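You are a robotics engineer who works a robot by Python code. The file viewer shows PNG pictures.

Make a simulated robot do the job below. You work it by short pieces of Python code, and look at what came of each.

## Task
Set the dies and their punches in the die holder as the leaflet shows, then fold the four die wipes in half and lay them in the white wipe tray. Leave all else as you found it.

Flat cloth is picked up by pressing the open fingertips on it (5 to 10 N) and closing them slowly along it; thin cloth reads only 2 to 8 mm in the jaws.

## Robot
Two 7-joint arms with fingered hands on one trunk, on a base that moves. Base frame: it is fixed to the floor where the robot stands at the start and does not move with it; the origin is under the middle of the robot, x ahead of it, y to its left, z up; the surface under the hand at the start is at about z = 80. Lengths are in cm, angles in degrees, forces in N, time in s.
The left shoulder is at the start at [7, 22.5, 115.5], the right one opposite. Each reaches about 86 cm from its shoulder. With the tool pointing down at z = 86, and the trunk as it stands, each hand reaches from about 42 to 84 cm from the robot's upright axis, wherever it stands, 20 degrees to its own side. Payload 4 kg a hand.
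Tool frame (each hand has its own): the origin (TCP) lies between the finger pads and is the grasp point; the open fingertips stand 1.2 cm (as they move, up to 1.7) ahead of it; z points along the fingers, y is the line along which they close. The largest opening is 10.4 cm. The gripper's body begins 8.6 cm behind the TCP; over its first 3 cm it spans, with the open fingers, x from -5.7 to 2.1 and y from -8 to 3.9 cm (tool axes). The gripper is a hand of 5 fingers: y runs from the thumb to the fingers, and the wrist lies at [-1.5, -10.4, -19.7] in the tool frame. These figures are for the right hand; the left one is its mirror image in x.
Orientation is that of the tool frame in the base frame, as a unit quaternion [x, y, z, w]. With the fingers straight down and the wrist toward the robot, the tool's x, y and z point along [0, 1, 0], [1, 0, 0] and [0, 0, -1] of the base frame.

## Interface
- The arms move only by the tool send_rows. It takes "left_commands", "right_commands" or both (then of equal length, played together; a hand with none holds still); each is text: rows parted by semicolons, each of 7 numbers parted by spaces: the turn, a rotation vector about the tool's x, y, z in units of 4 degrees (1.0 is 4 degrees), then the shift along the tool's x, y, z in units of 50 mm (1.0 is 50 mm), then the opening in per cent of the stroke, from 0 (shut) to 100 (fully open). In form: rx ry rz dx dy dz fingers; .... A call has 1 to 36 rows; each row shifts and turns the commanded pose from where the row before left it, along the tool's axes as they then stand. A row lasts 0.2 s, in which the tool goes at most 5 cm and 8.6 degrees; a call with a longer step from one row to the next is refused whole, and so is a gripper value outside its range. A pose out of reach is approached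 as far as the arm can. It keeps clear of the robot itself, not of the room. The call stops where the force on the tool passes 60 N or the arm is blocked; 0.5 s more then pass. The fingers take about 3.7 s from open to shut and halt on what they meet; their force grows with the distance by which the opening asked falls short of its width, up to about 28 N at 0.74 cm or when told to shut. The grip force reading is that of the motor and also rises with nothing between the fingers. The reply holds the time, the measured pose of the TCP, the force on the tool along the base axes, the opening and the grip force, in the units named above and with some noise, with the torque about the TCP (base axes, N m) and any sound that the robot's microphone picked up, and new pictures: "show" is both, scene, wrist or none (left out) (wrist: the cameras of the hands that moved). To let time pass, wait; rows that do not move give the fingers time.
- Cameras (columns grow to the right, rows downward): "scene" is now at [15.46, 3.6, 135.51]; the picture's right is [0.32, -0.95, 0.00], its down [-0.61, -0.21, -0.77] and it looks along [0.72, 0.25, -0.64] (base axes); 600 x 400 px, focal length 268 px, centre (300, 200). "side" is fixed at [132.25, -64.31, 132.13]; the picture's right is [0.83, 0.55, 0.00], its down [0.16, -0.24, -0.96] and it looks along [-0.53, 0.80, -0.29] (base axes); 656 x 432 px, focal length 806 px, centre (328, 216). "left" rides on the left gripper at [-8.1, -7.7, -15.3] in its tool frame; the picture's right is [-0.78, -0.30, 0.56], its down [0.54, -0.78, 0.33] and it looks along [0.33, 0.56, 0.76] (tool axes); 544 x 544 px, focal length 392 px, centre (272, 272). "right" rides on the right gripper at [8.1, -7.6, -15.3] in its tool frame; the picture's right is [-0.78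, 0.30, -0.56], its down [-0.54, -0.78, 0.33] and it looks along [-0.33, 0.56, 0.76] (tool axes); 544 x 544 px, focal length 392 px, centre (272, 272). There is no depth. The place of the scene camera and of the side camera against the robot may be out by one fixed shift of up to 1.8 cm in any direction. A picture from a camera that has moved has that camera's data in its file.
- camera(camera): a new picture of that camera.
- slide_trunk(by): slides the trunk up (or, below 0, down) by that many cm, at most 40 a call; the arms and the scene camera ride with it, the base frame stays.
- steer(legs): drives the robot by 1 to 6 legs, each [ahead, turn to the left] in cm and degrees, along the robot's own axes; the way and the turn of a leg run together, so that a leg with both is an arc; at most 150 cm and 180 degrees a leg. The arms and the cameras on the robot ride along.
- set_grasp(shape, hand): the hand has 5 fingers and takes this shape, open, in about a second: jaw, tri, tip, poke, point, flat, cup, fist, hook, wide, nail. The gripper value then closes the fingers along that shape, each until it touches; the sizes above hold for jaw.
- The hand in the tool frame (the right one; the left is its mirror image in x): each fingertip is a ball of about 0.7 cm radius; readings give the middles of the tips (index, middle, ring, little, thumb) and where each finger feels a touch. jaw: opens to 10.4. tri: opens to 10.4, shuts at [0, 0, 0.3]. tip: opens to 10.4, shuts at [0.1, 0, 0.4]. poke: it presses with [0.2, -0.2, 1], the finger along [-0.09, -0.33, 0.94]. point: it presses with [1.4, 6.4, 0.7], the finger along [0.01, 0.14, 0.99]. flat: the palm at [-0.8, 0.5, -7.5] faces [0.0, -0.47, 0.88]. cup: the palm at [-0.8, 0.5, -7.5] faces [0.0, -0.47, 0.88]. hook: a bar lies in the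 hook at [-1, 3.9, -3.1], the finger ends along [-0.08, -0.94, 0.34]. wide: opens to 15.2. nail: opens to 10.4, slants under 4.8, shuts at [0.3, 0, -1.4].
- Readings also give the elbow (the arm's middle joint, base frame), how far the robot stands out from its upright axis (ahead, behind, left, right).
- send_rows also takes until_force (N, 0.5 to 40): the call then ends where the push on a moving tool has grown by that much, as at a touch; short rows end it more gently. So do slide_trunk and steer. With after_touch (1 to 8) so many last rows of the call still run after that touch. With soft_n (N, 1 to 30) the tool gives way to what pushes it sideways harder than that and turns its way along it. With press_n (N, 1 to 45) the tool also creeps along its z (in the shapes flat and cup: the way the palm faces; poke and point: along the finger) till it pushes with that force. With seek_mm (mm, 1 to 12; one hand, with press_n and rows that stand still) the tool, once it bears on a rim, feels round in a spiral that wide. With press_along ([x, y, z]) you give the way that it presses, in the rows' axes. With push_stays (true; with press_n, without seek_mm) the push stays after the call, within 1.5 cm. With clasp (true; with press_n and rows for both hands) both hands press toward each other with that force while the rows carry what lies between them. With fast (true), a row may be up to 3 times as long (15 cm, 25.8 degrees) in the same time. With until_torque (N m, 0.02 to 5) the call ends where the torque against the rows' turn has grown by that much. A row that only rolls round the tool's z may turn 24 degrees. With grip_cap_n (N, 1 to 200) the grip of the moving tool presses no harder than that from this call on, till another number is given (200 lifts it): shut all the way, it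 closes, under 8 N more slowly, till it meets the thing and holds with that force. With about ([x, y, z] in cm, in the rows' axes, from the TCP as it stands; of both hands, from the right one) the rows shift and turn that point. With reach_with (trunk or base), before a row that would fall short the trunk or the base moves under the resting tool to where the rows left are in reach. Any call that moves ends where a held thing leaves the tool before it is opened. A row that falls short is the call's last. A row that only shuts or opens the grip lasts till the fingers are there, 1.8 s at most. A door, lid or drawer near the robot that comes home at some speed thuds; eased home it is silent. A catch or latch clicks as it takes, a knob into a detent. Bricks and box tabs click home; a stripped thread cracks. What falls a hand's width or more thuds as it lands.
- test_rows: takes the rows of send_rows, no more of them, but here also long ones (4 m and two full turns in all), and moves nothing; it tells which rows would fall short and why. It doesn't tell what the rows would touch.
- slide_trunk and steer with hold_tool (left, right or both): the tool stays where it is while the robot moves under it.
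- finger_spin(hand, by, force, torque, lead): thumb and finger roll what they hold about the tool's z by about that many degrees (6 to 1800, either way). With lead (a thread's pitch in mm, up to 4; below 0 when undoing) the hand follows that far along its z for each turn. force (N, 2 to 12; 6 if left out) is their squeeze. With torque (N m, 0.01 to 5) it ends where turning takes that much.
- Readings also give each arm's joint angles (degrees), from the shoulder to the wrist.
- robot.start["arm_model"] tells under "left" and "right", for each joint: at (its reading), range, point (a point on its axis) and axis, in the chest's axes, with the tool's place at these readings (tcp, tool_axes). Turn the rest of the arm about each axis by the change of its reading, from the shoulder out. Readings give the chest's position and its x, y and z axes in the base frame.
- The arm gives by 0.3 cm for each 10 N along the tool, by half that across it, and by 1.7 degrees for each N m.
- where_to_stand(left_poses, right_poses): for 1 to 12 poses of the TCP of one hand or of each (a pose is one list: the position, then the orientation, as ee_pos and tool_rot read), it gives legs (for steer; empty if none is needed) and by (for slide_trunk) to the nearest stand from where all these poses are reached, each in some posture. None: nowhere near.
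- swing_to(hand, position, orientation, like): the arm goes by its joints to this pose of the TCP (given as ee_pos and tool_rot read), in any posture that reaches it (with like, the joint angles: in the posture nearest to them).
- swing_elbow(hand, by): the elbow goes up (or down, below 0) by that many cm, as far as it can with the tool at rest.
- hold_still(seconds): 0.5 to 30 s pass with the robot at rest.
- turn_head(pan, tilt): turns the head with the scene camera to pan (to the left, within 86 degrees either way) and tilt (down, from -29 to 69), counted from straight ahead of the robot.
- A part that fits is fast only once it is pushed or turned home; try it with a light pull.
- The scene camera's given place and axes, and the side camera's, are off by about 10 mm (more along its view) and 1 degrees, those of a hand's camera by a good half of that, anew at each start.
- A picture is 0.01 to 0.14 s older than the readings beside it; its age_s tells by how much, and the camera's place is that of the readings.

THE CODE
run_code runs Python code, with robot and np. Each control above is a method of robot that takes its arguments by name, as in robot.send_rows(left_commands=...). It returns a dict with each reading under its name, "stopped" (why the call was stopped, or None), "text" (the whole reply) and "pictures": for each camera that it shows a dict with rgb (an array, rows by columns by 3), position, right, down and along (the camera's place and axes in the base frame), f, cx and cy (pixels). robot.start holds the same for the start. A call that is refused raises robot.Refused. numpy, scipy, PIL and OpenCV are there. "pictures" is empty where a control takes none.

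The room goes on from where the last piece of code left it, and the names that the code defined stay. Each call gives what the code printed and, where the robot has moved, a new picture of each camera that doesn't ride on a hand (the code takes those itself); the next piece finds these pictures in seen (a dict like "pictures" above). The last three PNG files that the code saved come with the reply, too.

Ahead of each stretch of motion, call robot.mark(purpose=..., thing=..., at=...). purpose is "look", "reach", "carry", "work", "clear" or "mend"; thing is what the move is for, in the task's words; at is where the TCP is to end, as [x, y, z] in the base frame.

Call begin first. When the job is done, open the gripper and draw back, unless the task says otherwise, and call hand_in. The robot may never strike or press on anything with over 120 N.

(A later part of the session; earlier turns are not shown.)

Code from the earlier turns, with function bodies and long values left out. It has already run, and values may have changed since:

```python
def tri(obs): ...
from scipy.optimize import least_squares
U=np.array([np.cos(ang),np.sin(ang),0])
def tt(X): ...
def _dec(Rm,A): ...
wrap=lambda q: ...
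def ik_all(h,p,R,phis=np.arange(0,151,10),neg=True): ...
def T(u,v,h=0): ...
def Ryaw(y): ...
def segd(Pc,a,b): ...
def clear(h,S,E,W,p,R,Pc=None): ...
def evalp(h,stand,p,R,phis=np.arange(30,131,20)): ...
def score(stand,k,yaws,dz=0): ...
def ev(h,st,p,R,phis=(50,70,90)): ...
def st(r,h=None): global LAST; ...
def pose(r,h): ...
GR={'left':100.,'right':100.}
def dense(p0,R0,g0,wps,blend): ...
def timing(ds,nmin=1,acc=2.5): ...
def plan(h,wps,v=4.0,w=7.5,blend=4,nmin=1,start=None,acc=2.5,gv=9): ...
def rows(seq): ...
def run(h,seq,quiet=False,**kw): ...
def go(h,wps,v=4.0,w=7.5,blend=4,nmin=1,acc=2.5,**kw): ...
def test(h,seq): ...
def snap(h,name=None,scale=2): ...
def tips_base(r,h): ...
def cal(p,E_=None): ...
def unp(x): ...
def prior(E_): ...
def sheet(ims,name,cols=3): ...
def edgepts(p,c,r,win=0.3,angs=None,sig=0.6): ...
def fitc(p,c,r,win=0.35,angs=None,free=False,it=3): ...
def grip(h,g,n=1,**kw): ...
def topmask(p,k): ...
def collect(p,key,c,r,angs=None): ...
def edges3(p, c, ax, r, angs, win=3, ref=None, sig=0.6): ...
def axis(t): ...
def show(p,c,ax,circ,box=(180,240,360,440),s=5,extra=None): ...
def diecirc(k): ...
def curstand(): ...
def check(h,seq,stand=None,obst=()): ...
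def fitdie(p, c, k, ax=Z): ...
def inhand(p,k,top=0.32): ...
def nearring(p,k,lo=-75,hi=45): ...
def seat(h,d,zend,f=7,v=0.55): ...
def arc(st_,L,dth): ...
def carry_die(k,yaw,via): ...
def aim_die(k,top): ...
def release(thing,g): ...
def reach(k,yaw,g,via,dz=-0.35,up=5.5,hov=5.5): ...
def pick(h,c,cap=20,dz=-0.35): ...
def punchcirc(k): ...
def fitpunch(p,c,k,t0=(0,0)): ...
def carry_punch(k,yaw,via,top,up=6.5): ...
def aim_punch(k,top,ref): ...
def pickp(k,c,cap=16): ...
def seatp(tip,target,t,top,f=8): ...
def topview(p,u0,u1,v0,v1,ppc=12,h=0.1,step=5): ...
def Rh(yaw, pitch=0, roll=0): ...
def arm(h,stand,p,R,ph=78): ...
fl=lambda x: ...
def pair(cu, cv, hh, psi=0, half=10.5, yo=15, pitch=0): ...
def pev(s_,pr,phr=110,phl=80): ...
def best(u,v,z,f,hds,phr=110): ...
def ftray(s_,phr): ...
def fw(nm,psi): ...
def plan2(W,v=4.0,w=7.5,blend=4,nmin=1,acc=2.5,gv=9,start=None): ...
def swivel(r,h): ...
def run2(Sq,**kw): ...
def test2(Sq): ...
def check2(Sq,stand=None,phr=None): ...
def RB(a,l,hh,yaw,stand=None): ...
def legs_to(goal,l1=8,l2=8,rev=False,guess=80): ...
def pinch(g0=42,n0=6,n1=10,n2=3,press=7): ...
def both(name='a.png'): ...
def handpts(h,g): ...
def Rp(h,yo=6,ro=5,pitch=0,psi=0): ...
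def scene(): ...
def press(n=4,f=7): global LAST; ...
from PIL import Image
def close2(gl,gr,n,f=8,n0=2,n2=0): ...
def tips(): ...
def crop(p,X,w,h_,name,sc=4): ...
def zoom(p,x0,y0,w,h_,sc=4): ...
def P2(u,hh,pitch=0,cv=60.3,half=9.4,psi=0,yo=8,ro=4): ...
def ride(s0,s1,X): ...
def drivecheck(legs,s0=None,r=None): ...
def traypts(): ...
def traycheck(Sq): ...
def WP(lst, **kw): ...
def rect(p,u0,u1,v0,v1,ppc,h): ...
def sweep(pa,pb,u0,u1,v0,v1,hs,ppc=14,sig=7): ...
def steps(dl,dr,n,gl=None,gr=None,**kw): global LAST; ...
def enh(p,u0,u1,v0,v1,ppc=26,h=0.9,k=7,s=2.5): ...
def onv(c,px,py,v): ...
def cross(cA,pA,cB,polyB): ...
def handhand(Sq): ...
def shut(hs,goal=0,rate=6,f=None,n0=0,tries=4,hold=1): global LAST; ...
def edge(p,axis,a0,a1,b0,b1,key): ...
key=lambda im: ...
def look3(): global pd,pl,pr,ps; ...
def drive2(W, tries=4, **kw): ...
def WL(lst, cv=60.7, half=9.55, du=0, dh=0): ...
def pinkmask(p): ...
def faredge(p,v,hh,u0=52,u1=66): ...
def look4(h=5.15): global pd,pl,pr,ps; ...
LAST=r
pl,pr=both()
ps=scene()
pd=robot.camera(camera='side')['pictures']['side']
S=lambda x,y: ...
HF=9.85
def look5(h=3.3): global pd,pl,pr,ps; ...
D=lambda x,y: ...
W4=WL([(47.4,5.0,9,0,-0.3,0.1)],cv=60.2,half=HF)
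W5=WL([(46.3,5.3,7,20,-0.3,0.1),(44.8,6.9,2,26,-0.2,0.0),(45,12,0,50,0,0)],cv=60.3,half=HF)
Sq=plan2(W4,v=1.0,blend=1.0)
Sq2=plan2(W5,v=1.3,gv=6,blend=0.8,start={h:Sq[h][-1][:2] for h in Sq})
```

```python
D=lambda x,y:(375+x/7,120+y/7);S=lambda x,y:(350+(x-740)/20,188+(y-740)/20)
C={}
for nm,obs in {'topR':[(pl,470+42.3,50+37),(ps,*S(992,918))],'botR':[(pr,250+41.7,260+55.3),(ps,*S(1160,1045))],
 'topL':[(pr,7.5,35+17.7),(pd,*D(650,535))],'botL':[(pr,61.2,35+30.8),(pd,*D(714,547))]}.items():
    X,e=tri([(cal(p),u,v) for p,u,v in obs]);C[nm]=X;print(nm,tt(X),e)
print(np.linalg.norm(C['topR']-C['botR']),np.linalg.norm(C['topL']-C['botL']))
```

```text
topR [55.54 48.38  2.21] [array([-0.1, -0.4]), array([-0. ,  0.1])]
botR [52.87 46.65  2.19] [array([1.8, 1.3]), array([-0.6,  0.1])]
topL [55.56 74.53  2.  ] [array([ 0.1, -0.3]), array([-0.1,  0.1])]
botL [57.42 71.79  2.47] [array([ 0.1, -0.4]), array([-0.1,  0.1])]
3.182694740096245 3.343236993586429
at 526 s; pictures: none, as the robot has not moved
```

```python
print(tt([0,0,85]),curstand())
goal=(-13.2,100,18)
s0=curstand()
for l1,l2 in [(-8,4),(-12,6),(-6,3),(0,0)]:
    def f(x):
        s_=arc(arc(arc(s0,l1,x[0]),x[1],0),l2,goal[2]-s0[2]-x[0]);return [s_[0]-goal[0],s_[1]-goal[1]]
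    x=least_squares(f,[80,30]).x
    L=[[l1,round(float(x[0]),1)],[round(float(x[1]),1),0],[l2,round(float(goal[2]-s0[2]-x[0]),1)]]
    print(L);drivecheck(L)
stand=(-13.2,100,18,130.1)
for u,hh in [(46,12),(48.8,1.3),(48,22)]:
    P=P2(u,hh,1.3,cv=128.8,half=9.7)
    print(u,hh,[(h,np.round(arm(h,stand,*P[h],ph)[:3],1)) for h,ph in(('left',66),('right',110),('right',80))])
```

```text
[-40.49  21.51  -0.09] (np.float64(-13.81043163806623), np.float64(72.11339172095016), np.float64(-4.3861045669134455), 130.06)
[[-8, 87.0], [29.8, 0], [4, -64.6]]
end stand [-13.2 100.   18.  130.1]
left arm 13.1 hand 13.1 max u 49.4 end [ 41.91 120.62  11.94]
right arm 10.1 hand 13.7 max u 53.7 end [ 49.41 102.24  11.93]
[[-12, 84.0], [30.8, 0], [6, -61.7]]
end stand [-13.2 100.   17.9 130.1]
left arm 13.1 hand 12.9 max u 49.4 end [ 41.97 120.53  11.94]
right arm 10.1 hand 13.7 max u 53.7 end [ 49.43 102.14  11.93]
[[-6, 88.5], [29.3, 0], [3, -66.1]]
end stand [-13.2 100.   18.  130.1]
left arm 13.1 hand 13.3 max u 49.4 end [ 41.91 120.6   11.94]
right arm 10.1 hand 13.7 max u 53.7 end [ 49.41 102.22  11.93]
[[0, 93.1], [27.9, 0], [0, -70.7]]
end stand [-13.2 100.   18.  130.1]
left arm 13.1 hand 13.7 max u 49.4 end [ 41.91 120.62  11.94]
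right arm 10.1 hand 13.7 max u 53.7 end [ 49.41 102.24  11.93]
46 12 [('left', array([54.4, 57.1, 55.1])), ('right', array([50.8, 31.7, 14.9])), ('right', array([50.8, 37.6,  9.6]))]
48.8 1.3 [('left', array([60.4, 44.5, 55. ])), ('right', array([56.5, 28.3, 12.5])), ('right', array([56.5, 32.3,  8.1]))]
48 22 [('left', array([54.6, 53.3, 55.1])), ('right', array([50.4, 36.2, 16.8])), ('right', array([50.4, 33.1, 12.2]))]
at 526 s; pictures: none, as the robot has not moved
```

```python
robot.mark(purpose='reach',thing='cream die wipe',at=T(46,128.8,12).round(1).tolist())
r=robot.steer(legs=[[-6,88.5],[29.3,0],[3,-66.1]]);st(r);print(curstand(),[swivel(r,h) for h in('left','right')])
ps=scene()
sheet([topview(ps,28,68,108,150,16,h=0.1)],'c.png',1)
```

```text
t 534.6 stop None base [-4.88, 82.99, 40.6] chest [-4.67, 82.72, 130.06]
  left [38.33, 122.79, 97.03] T [ 41.97 120.24  11.94] [0.445, 0.895, -0.011, 0.03] F [1.8, -1.8, -1.4] w 5.02 g 0.0 
    q [60.3, 23.0, -74.8, 94.2, 30.6, -74.9, 67.5] elbT [  9.15 142.2   30.01]
  right [52.36, 108.78, 97.06] T [ 49.56 101.92  11.97] [0.32, 0.947, 0.014, -0.028] F [1.4, -0.2, -2.6] w 5.08 g 0.1 
    q [94.7, 41.5, -121.1, 96.7, 52.3, -36.6, 69.1] elbT [31.41 68.77 46.11]
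(np.float64(-13.100633544786962), np.float64(99.70832217324114), np.float64(17.951536094783183), 130.06) [(68, 43.8), (113, 13.8)]
at 535 s; pictures: scene, side, c.png
```

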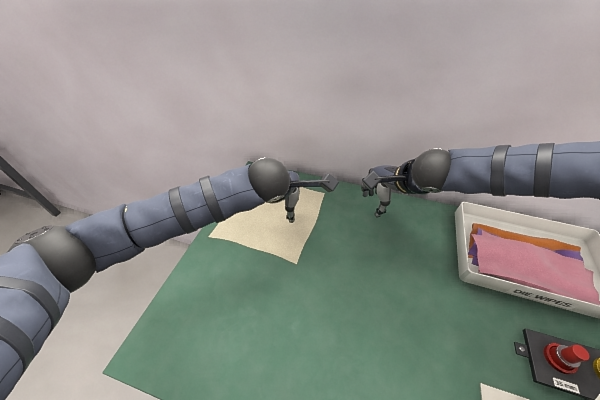

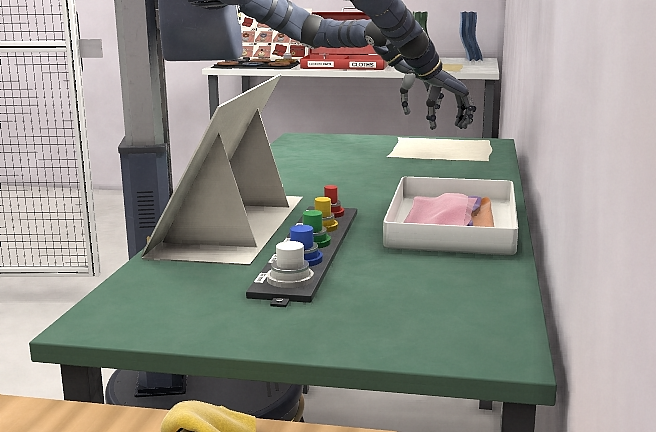

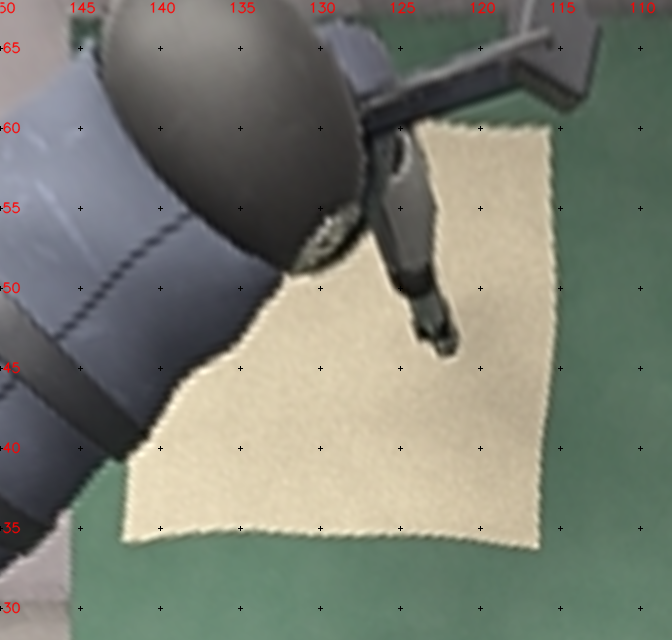

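```python
W=WP([(45.5,12,1.3,90)],cv=128.9,half=9.7)
Sq=plan2(W,v=3.5,gv=5.5);check2(Sq);test2(Sq)
r=run2(Sq)
pl,pr=both();ps=scene()
sheet([topview(pl,30,64,112,146,20,h=0.1),topview(pr,30,64,112,146,20,h=0.1)],'c.png',2)
```

```text
left phi 68 reach max 53.9 margin 40 arm clear 43.4 hand clear (37.1, 0)
right phi 113 reach max 50.6 margin 25 arm clear 13.8 hand clear (26.6, 0)
hand-hand 1.1 rows 10
every row is in reach
t 537.1 stop None base [-4.89, 82.99, 40.6] chest [-4.62, 82.7, 130.34]
  left [34.61, 141.14, 97.06] T [ 45.57 138.61  11.97] [0.612, 0.79, -0.006, 0.036] F [1.4, -2.8, 0.4] w 9.3 g 0.0 
    q [64.2, 37.7, -71.3, 72.5, 68.8, -46.9, 7.9] elbT [  4.48 148.69  34.01]
  right [42.0, 123.13, 97.12] T [ 45.49 119.15  12.03] [0.496, 0.867, 0.031, -0.022] F [1.4, -0.9, -1.2] w 9.37 g 0.0 
    q [86.8, 11.4, -110.8, 82.9, 47.0, -65.5, 100.8] elbT [33.02 85.96 42.71]
    left rows 10 err [ 0.06  0.04 -0.03] [ 0.13 -0.11 -0.01] swivel,clear (76, 54.8)
    right rows 10 err [ 0.01 -0.05  0.03] [ 0.15  0.1  -0.12] swivel,clear (105, 14.1)
pic 245
pic 246
at 537 s; pictures: scene, side, a.png, c.png
```

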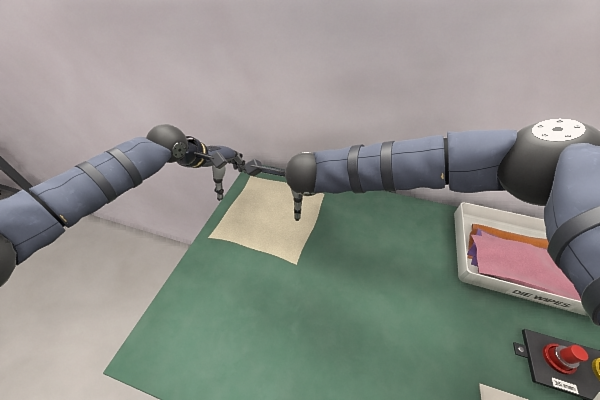

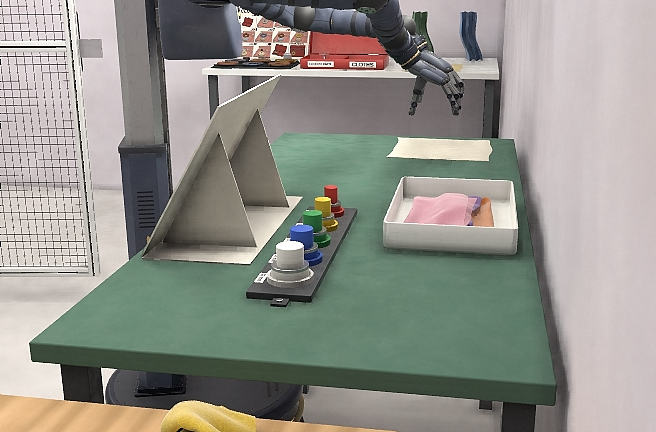

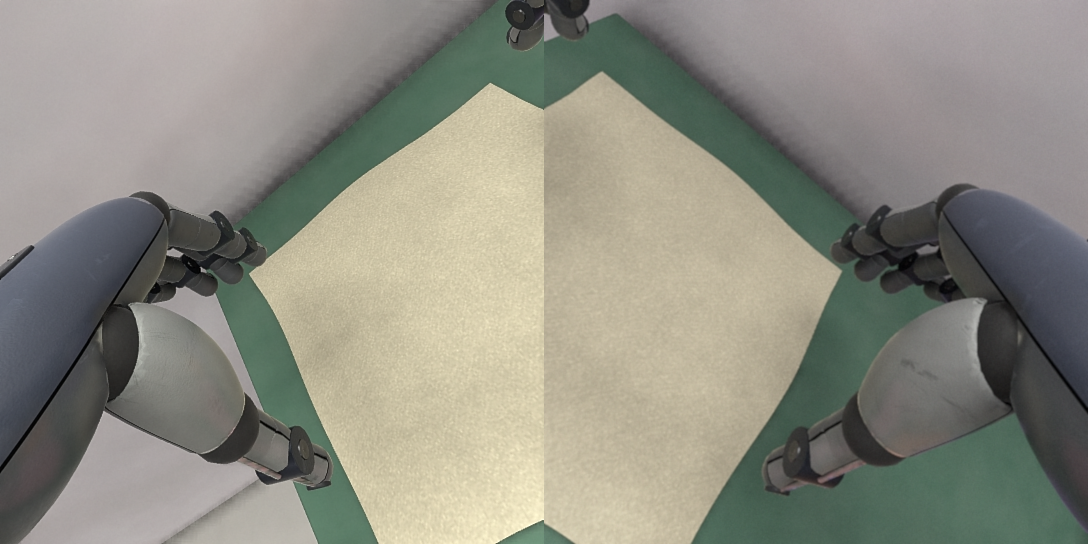

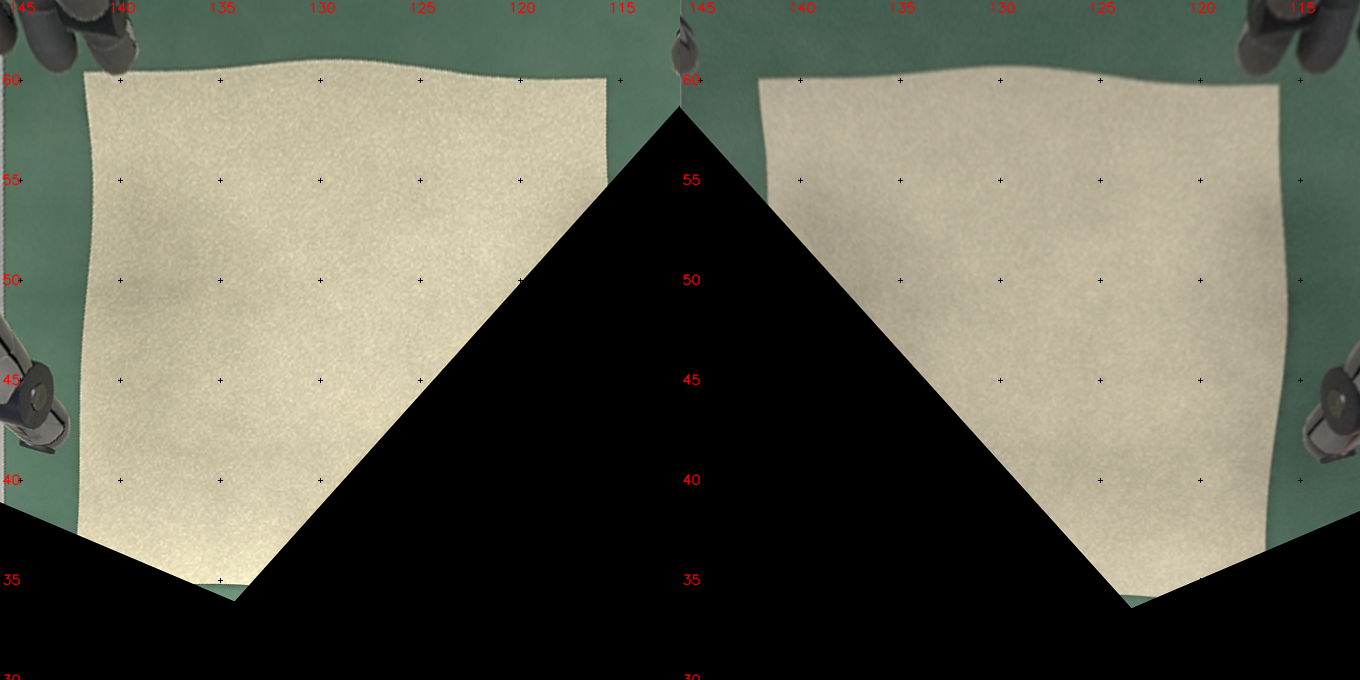

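```python
robot.mark(purpose='reach',thing='cream die wipe',at=T(47.5,128.85,1.3).round(1).tolist())
PSI=-1.3
W=WP([(47.3,5,1.3,90),(47.5,1.3,1.3,90)],cv=128.85,half=9.7,psi=PSI)
Sq=plan2(W,v=2.2,gv=5.5,blend=2);check2(Sq)
r=run2(Sq);tips()
robot.mark(purpose='work',thing='cream die wipe',at=T(47.5,128.85,1.0).round(1).tolist())
r=shut(['left','right'],goal=62,rate=5.5,f=8,n0=4,hold=0);tips()
def look6():
    global pl,pr,ps,pd
    pl,pr=both();ps=scene();pd=robot.camera(camera='side')['pictures']['side'];pd['cam']='side'
    sheet([zoom(pd,380,110,120,60,10)],'b.png',1)
    sheet([topview(pl,30,64,112,146,16,h=0.1),topview(pr,30,64,112,146,16,h=0.1),topview(ps,30,64,112,146,16,h=0.1)],'c.png',3)
look6()
```

```text
left phi 76 reach max 59.7 margin 48 arm clear 54.8 hand clear (57.0, 0)
right phi 105 reach max 55.8 margin 29 arm clear 11.8 hand clear (38.4, 0)
hand-hand 1.4 rows 8
t 539.2 stop None base [-4.89, 82.99, 40.6] chest [-4.62, 82.7, 130.11]
  left [36.63, 141.78, 86.39] T [ 47.68 138.43   1.3 ] [0.621, 0.783, -0.011, 0.037] F [0.8, -1.5, 0.1] w 9.3 g 0.1 
    q [57.6, 26.2, -69.8, 50.4, 75.2, -37.4, -10.0] elbT [  7.45 143.56  29.31]
  right [43.67, 123.8, 86.36] T [ 47.29 119.13   1.27] [0.503, 0.864, 0.029, -0.022] F [1.1, 0.7, -1.5] w 9.37 g 0.1 
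    q [75.3, 6.2, -114.3, 66.5, 40.4, -55.9, 101.7] elbT [31.27 88.53 35.81]
    left rows 8 err [ 0.01 -0.12  0.  ] [-0.36  0.12 -0.04] swivel,clear (74, 54.7)
    right rows 8 err [ 0.02 -0.02 -0.03] [-0.06  0.25  0.32] swivel,clear (104, 11.6)
left [array([ 52.87, 136.98,   1.08]), array([ 53.12, 138.67,   0.96]), array([ 53.44, 140.33,   1.18]), array([ 53.62, 141.96,   2.91]), array([ 42.27, 139.38,   0.86])]
right [array([ 52.64, 120.37,   1.02]), array([ 52.74, 118.73,   0.96]), array([ 52.96, 116.98,   1.13]), array([ 52.97, 115.45,   2.78]), array([ 41.78, 118.53,   0.77])]
t 541.5 stopped in row 8 (right hand): the held thing left the tool; the commanded pose is now the measured one [(array([ 47.68, 138.59,   1.17]), [3.0, -3.2, 1.7], 7.79, 0.0), (array([ 46.85, 119.36,   1.18]), [-0.2, -0.9, -0.1], 7.71, 0.1)]
t 544.4 None [(array([ 47.92, 138.51,   1.21]), [6.3, 0.0, 6.7], 6.72, 7.8), (array([ 47.29, 119.62,   1.13]), [3.8, 5.3, 9.5], 3.57, 0.7)]
left [array([ 51.76, 137.26,   1.  ]), array([ 52.24, 138.9 ,   0.83]), array([ 52.24, 140.63,   1.06]), array([ 52.69, 142.2 ,   2.19]), array([ 43.88, 139.18,   0.88])]
right [array([ 49.5 , 120.55,   0.84]), array([ 50.22, 119.  ,   0.7 ]), array([ 49.51, 117.28,   0.99]), array([ 49.9 , 115.62,   2.11]), array([ 45.28, 119.47,   0.89])]
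pic 247
pic 248
at 544 s; pictures: scene, side, a.png, b.png, c.png
```

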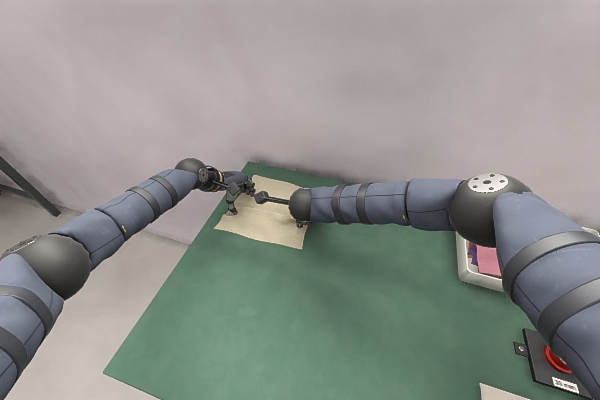

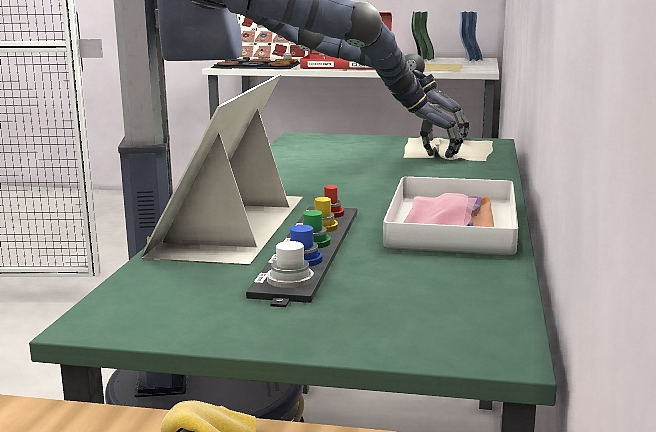

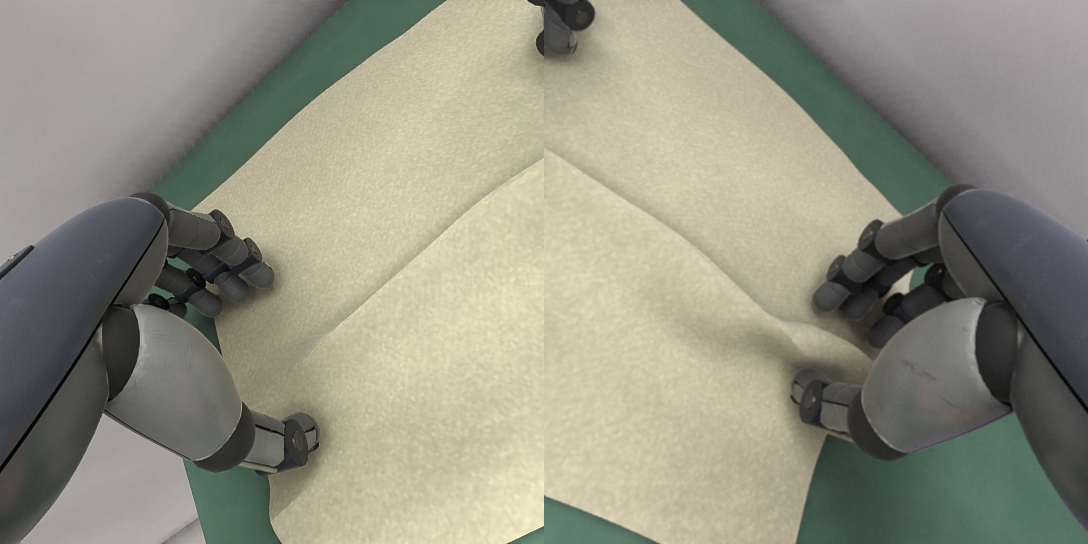

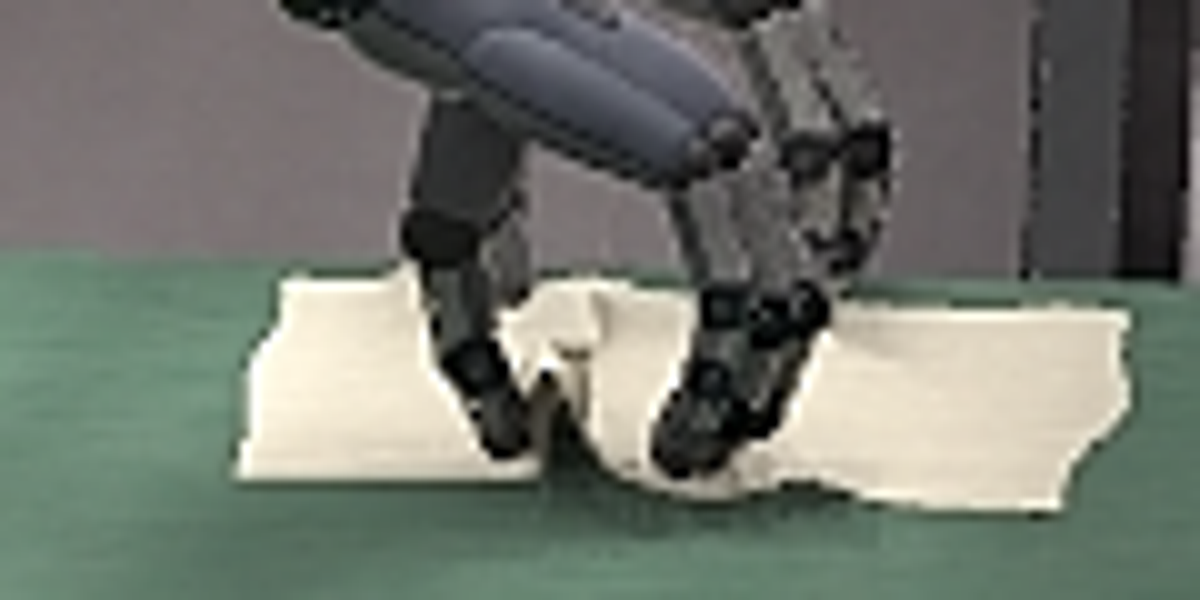

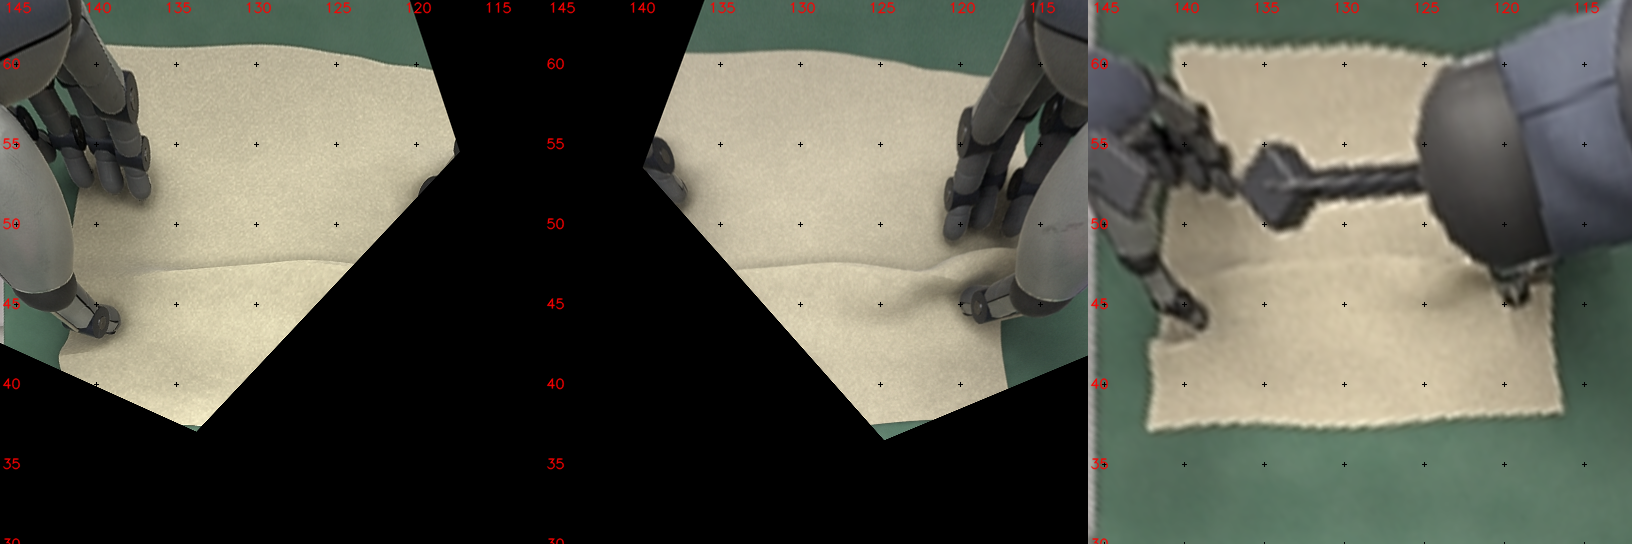

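```python
robot.mark(purpose='mend',thing='cream die wipe',at=T(47.6,128.85,1.2).round(1).tolist())
gl=LAST['left_gripper_width']/10.4*100;gr=LAST['right_gripper_width']/10.4*100
n=10
cmd={h+'_commands':'; '.join('0 0 0 0 0 0 %.1f'%g for g in np.linspace(g0,92,n+1)[1:]) for h,g0 in(('left',gl),('right',gr))}
r=robot.send_rows(**cmd,press_n=6);LAST=r;GR['left']=GR['right']=92
print(r['stopped'],[(tt(r[h+'_ee_pos']),r[h+'_wrist_force'],r[h+'_gripper_width'],r[h+'_grip_force']) for h in('left','right')]);tips()
look6()
```

```text
None [(array([ 47.64, 138.58,   1.08]), [1.4, -3.2, 6.3], 9.43, 0.0), (array([ 46.82, 119.5 ,   1.09]), [-0.6, -0.9, 4.6], 9.79, 2.7)]
left [array([ 52.97, 137.06,   0.88]), array([ 53.38, 138.67,   0.78]), array([ 53.64, 140.26,   0.88]), array([ 53.33, 142.03,   2.48]), array([ 41.7 , 139.55,   0.85])]
right [array([ 52.27, 120.76,   0.79]), array([ 52.94, 119.17,   0.8 ]), array([ 52.66, 117.39,   0.87]), array([ 52.61, 115.82,   2.55]), array([ 41.09, 118.96,   0.79])]
pic 249
pic 250
at 551 s; pictures: scene, side, a.png, b.png, c.png
```

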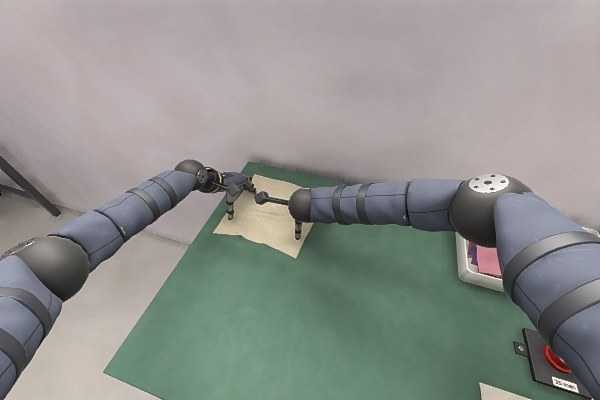

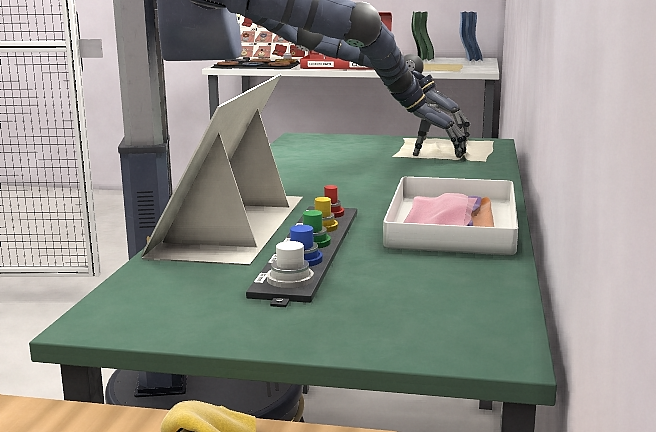

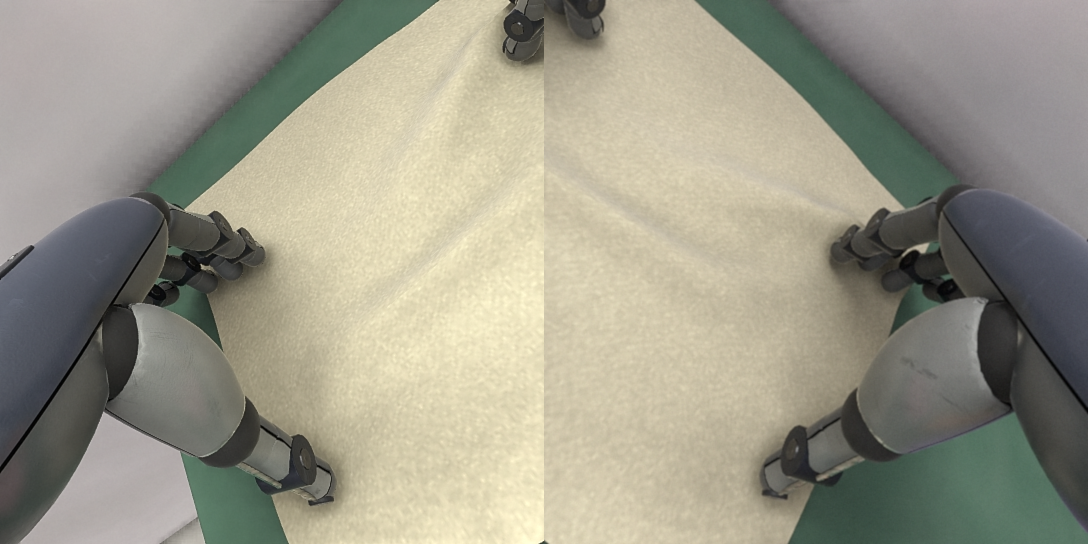

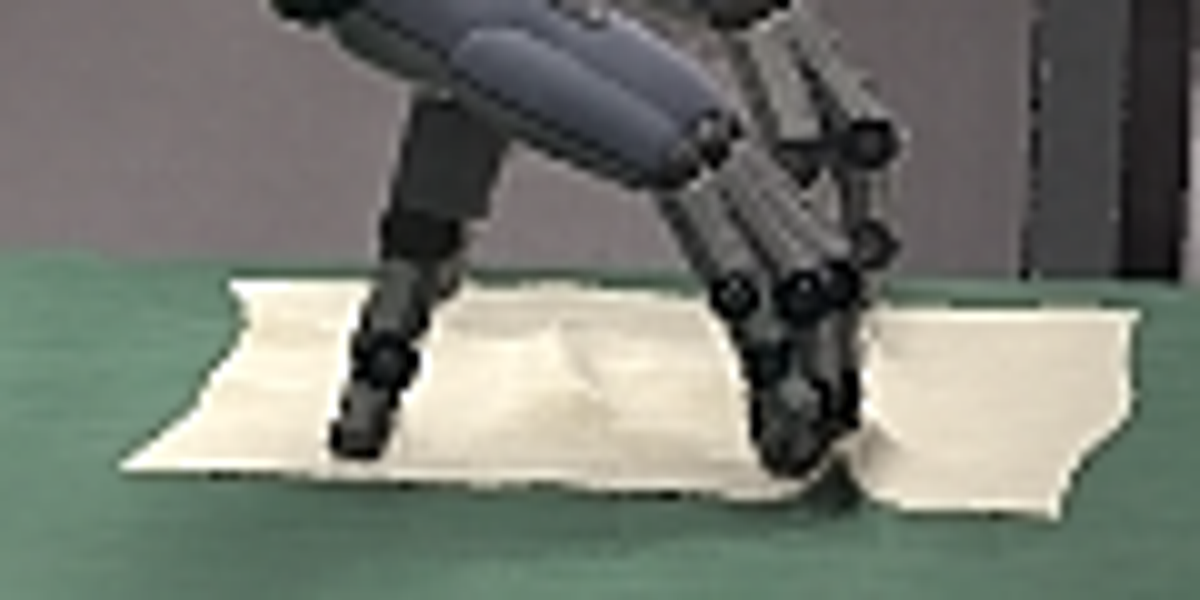

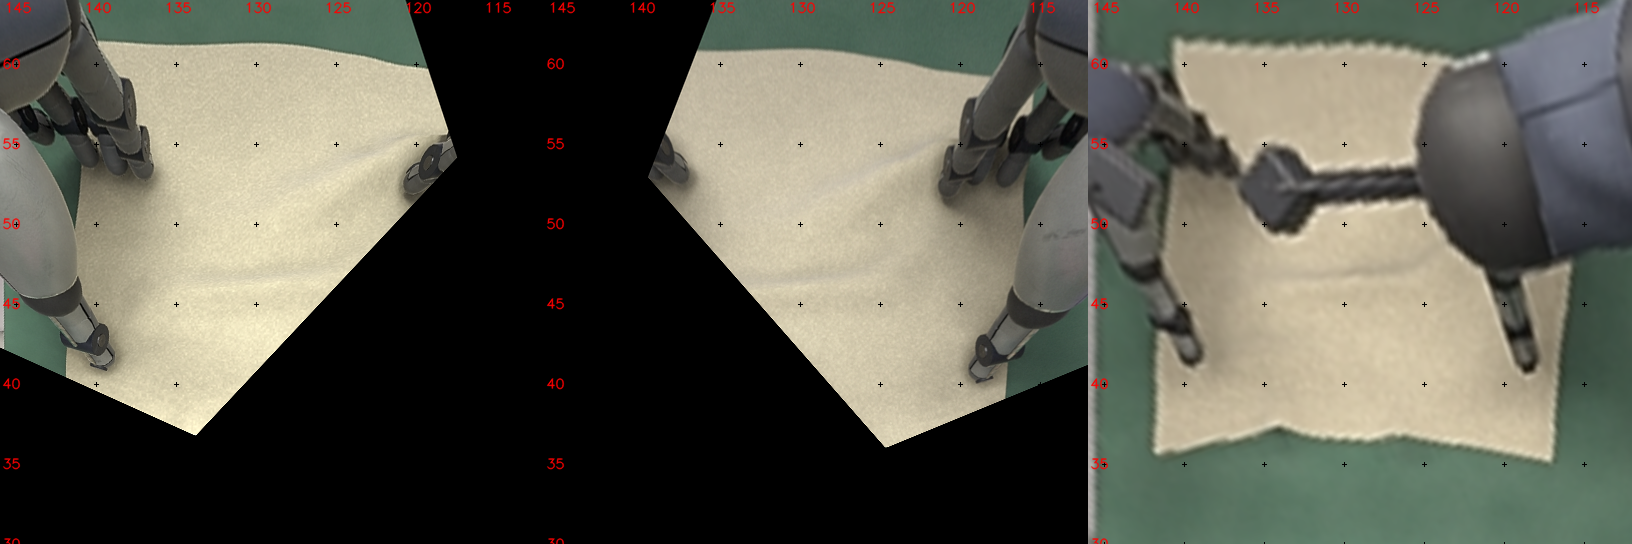

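```python
robot.mark(purpose='work',thing='cream die wipe',at=T(51.2,128.7,1.1).round(1).tolist())
PSI=-2.4
W=WP([(47.6,3.2,1.3,89),(49.0,3.2,1.3,81),(49.0,1.65,1.3,80)],cv=128.7,half=9.7,psi=PSI)
Sq=plan2(W,v=1.2,gv=5,blend=0.8)
r=run2(Sq);tips()
def creep(g1,frac=0.5,n0=3,rate=4.0,f=6):
    # closes under a press while the tool advances, so that mostly the thumb moves
    global LAST
    cmd={};g0={h:min(GR[h],LAST[h+'_gripper_width']/10.4*100+1) for h in('left','right')}
    n=int(np.ceil(max(g0[h]-g1 for h in g0)/rate))
    for h in g0:
        p,R=pose(LAST,h);g=min(g1,g0[h]);Dv=R.T@(U*(g0[h]-g)*0.104*frac)/n/5.0
        cmd[h+'_commands']='; '.join(['0 0 0 0 0 0 %.1f'%g0[h]]*n0+['0 0 0 %.4f %.4f %.4f %.1f'%(*Dv,x) for x in np.linspace(g0[h],g,n+1)[1:]])
    r=robot.send_rows(**cmd,press_n=f);LAST=r
    for h in g0: GR[h]=r[h+'_gripper_width']/10.4*100 if r['stopped'] else min(g1,g0[h])
    print('t',r['time_s'],r['stopped'],[(tt(r[h+'_ee_pos']),r[h+'_wrist_force'],r[h+'_gripper_width'],r[h+'_grip_force']) for h in g0]);tips()
    return r
r=creep(48)
look6()
```

```text
t 552.6 stop stopped in row 4 (right hand): the held thing left the tool; the commanded pose is now the measured one base [-4.89, 82.99, 40.6] chest [-4.56, 82.73, 130.1]
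  left [37.7, 142.23, 87.81] T [ 48.84 138.44   2.72] [0.627, 0.778, -0.009, 0.034] F [0.7, -1.1, 0.9] w 8.9 g 0.0 
    q [59.1, 24.8, -68.6, 48.4, 75.8, -39.2, -12.3] elbT [  8.33 143.09  29.91]
  right [44.54, 124.01, 87.79] T [ 48.18 118.99   2.7 ] [0.513, 0.858, 0.027, -0.021] F [-0.5, 0.7, -2.1] w 8.59 g 0.0 
    q [76.0, 6.9, -112.0, 66.7, 41.4, -57.5, 99.8] elbT [31.44 88.14 36.31]
    left rows 7 err [-0.54 -0.17  1.07] [0.05 0.22 0.17] swivel,clear (72, 54.7)
    right rows 7 err [-0.38 -0.18  1.05] [-0.31  0.31  0.08] swivel,clear (103, 11.7)
left [array([ 53.22, 137.03,   2.37]), array([ 53.96, 138.62,   2.34]), array([ 54.34, 140.12,   2.73]), array([ 54.58, 141.85,   4.11]), array([ 44.14, 139.23,   2.23])]
right [array([ 52.95, 120.08,   2.46]), array([ 53.34, 118.36,   2.37]), array([ 53.43, 116.66,   2.71]), array([ 53.47, 115.16,   4.14]), array([ 43.72, 118.59,   2.2 ])]
t 555.7 None [(array([ 50.31, 138.39,   1.34]), [1.0, -1.5, 0.5], 4.85, 0.1), (array([ 49.56, 119.21,   1.14]), [-4.5, -2.2, 7.4], 4.33, 4.5)]
left [array([ 53.36, 137.2 ,   1.11]), array([ 53.56, 138.96,   1.  ]), array([ 53.7 , 140.52,   1.28]), array([ 54.21, 142.14,   2.39]), array([ 47.25, 138.85,   0.92])]
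right [array([ 52.15, 120.12,   0.91]), array([ 52.67, 118.44,   0.89]), array([ 52.7 , 116.82,   1.  ]), array([ 53.14, 115.23,   2.1 ]), array([ 47.04, 119.08,   0.9 ])]
pic 251
pic 252
at 556 s; pictures: scene, side, a.png, b.png, c.png
```

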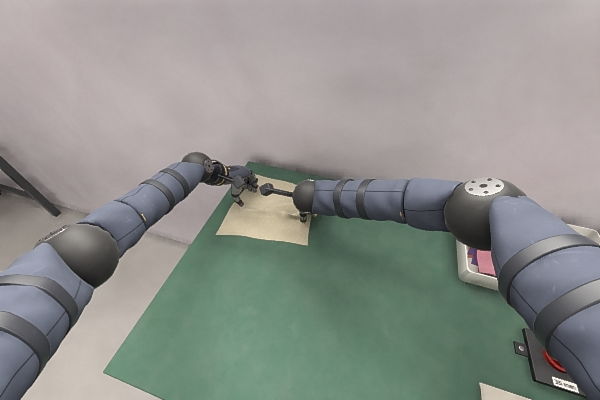

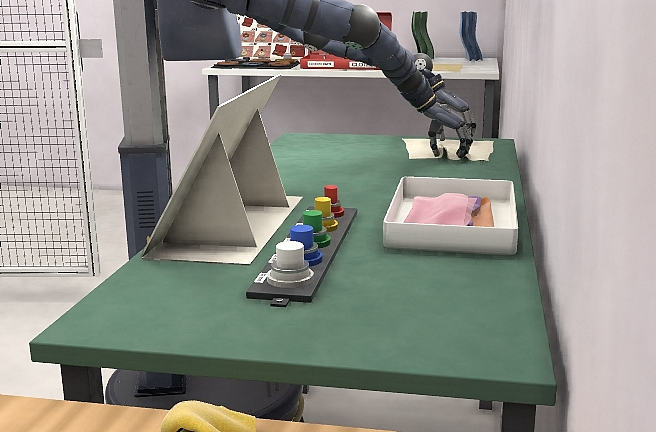

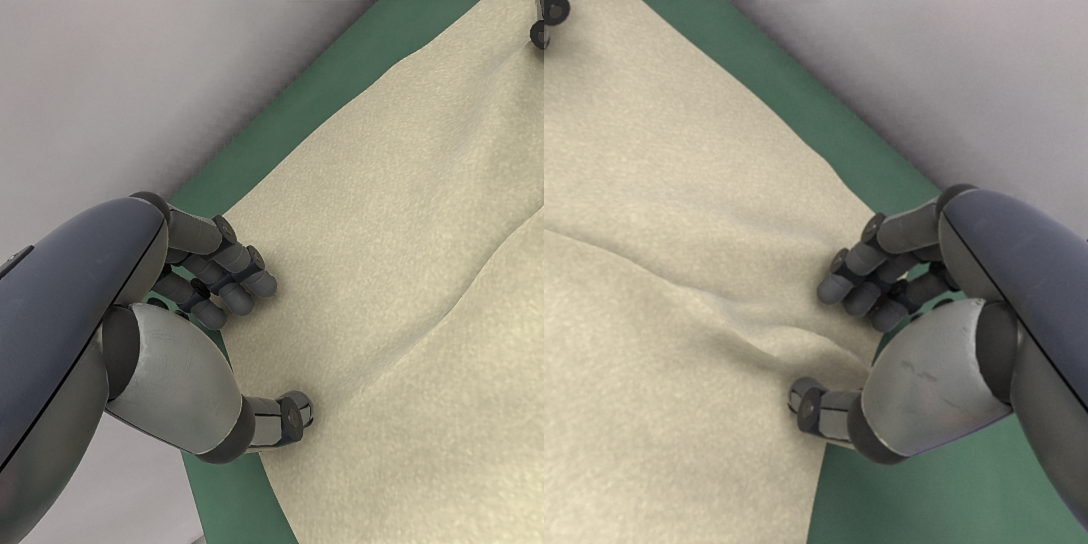

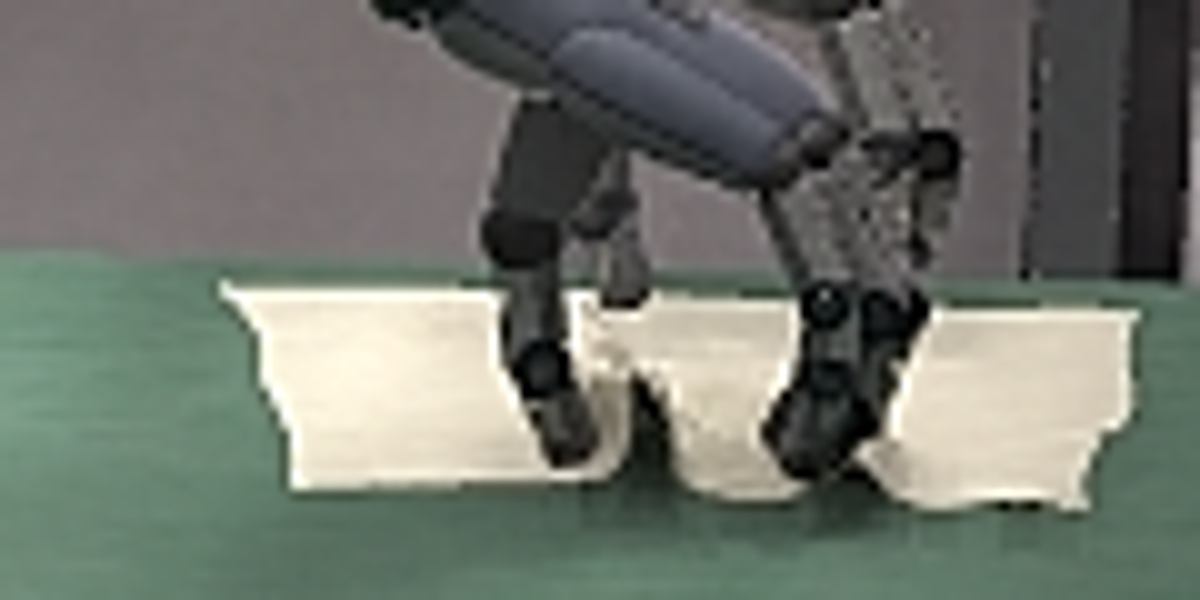

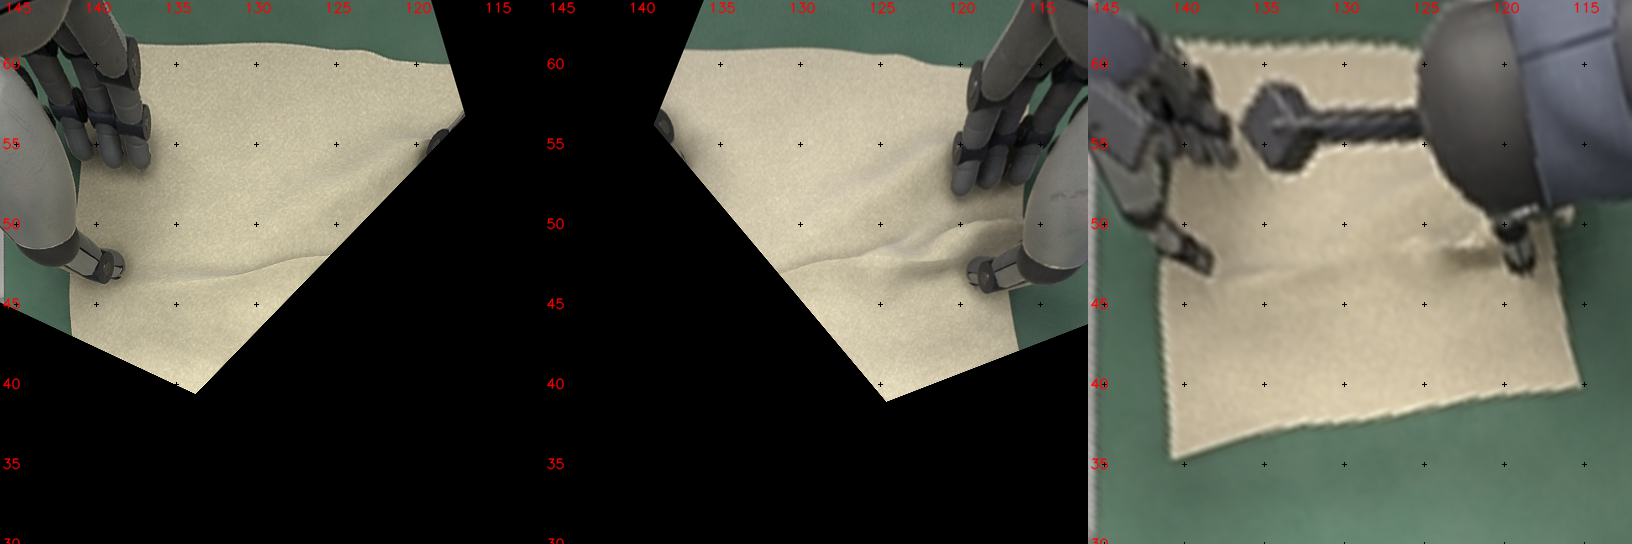

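```python
robot.mark(purpose='work',thing='cream die wipe',at=T(50.6,138.4,1.1).round(1).tolist())
def creep(g1,hs=('left','right'),frac=0.5,n0=3,rate=4.0,f=6):
    global LAST
    cmd={};g0={h:LAST[h+'_gripper_width']/10.4*100 for h in hs}
    n=int(np.ceil(max(g0[h]-g1 for h in g0)/rate))
    for h in g0:
        p,R=pose(LAST,h);g=min(g1,g0[h]);Dv=R.T@(U*(g0[h]-g)*0.104*frac)/n/5.0
        cmd[h+'_commands']='; '.join(['0 0 0 0 0 0 %.1f'%g0[h]]*n0+['0 0 0 %.4f %.4f %.4f %.1f'%(*Dv,x) for x in np.linspace(g0[h],g,n+1)[1:]])
    r=robot.send_rows(**cmd,press_n=f);LAST=r
    for h in g0: GR[h]=r[h+'_gripper_width']/10.4*100 if r['stopped'] else min(g1,g0[h])
    print('t',r['time_s'],r['stopped'],[(tt(r[h+'_ee_pos']),r[h+'_wrist_force'],r[h+'_gripper_width'],r[h+'_grip_force']) for h in('left','right')]);tips()
    return r
Rl=Rp('left',8,4,1.3,PSI)
W={'left':[(T(50.2,138.4,2.2),Rl,50),(T(48.95,138.4,2.2),Rl,75),(T(48.95,138.4,1.2),Rl,75)]}
Sq=plan2(W,v=1.0,gv=5.5,blend=0.5)
r=run2(Sq);tips()
```

```text
t 557.9 stop None base [-4.89, 82.99, 40.6] chest [-4.72, 82.61, 130.11]
  left [37.9, 142.26, 86.36] T [ 49.04 138.39   1.27] [0.627, 0.778, -0.008, 0.035] F [2.9, -2.0, 2.3] w 7.81 g 0.1 
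    q [58.1, 22.2, -67.1, 43.5, 77.0, -38.2, -16.4] elbT [  8.97 141.75  29.21]
  right [45.93, 124.82, 86.25] T [ 49.77 119.2    1.16] [0.512, 0.858, 0.026, -0.024] F [-1.6, 1.0, 5.1] w 4.33 g 0.5 
    q [73.4, 4.9, -111.2, 58.9, 42.2, -53.5, 95.9] elbT [30.78 89.16 34.91]
    left rows 9 err [0.09 0.02 0.07] [0.07 0.06 0.18] swivel,clear (70, 54.7)
left [array([ 53.32, 137.01,   0.99]), array([ 53.69, 138.59,   0.99]), array([ 54.05, 140.34,   1.18]), array([ 54.4 , 141.84,   2.58]), array([ 44.41, 139.18,   0.8 ])]
right [array([ 52.62, 120.1 ,   0.81]), array([ 52.72, 118.5 ,   0.78]), array([ 52.46, 116.79,   1.03]), array([ 52.86, 115.08,   2.11]), array([ 47.09, 119.02,   0.92])]
at 558 s; pictures: scene, side
```

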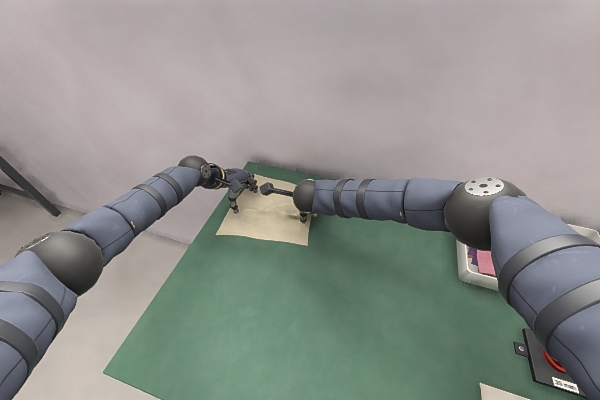

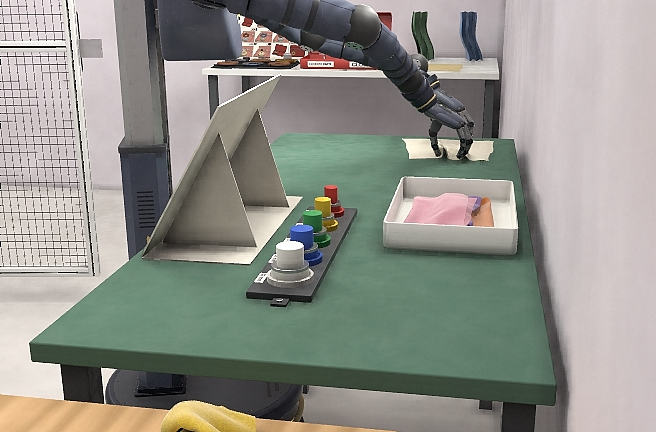

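```python
import inspect
look6();tips();print(GR)
```

```text
pic 253
pic 254
left [array([ 53.32, 137.01,   0.99]), array([ 53.69, 138.59,   0.99]), array([ 54.05, 140.34,   1.18]), array([ 54.4 , 141.84,   2.58]), array([ 44.41, 139.18,   0.8 ])]
right [array([ 52.62, 120.1 ,   0.81]), array([ 52.72, 118.5 ,   0.78]), array([ 52.46, 116.79,   1.03]), array([ 52.86, 115.08,   2.11]), array([ 47.09, 119.02,   0.92])]
{'left': 75.0, 'right': 48}
at 558 s; pictures: a.png, b.png, c.png
```

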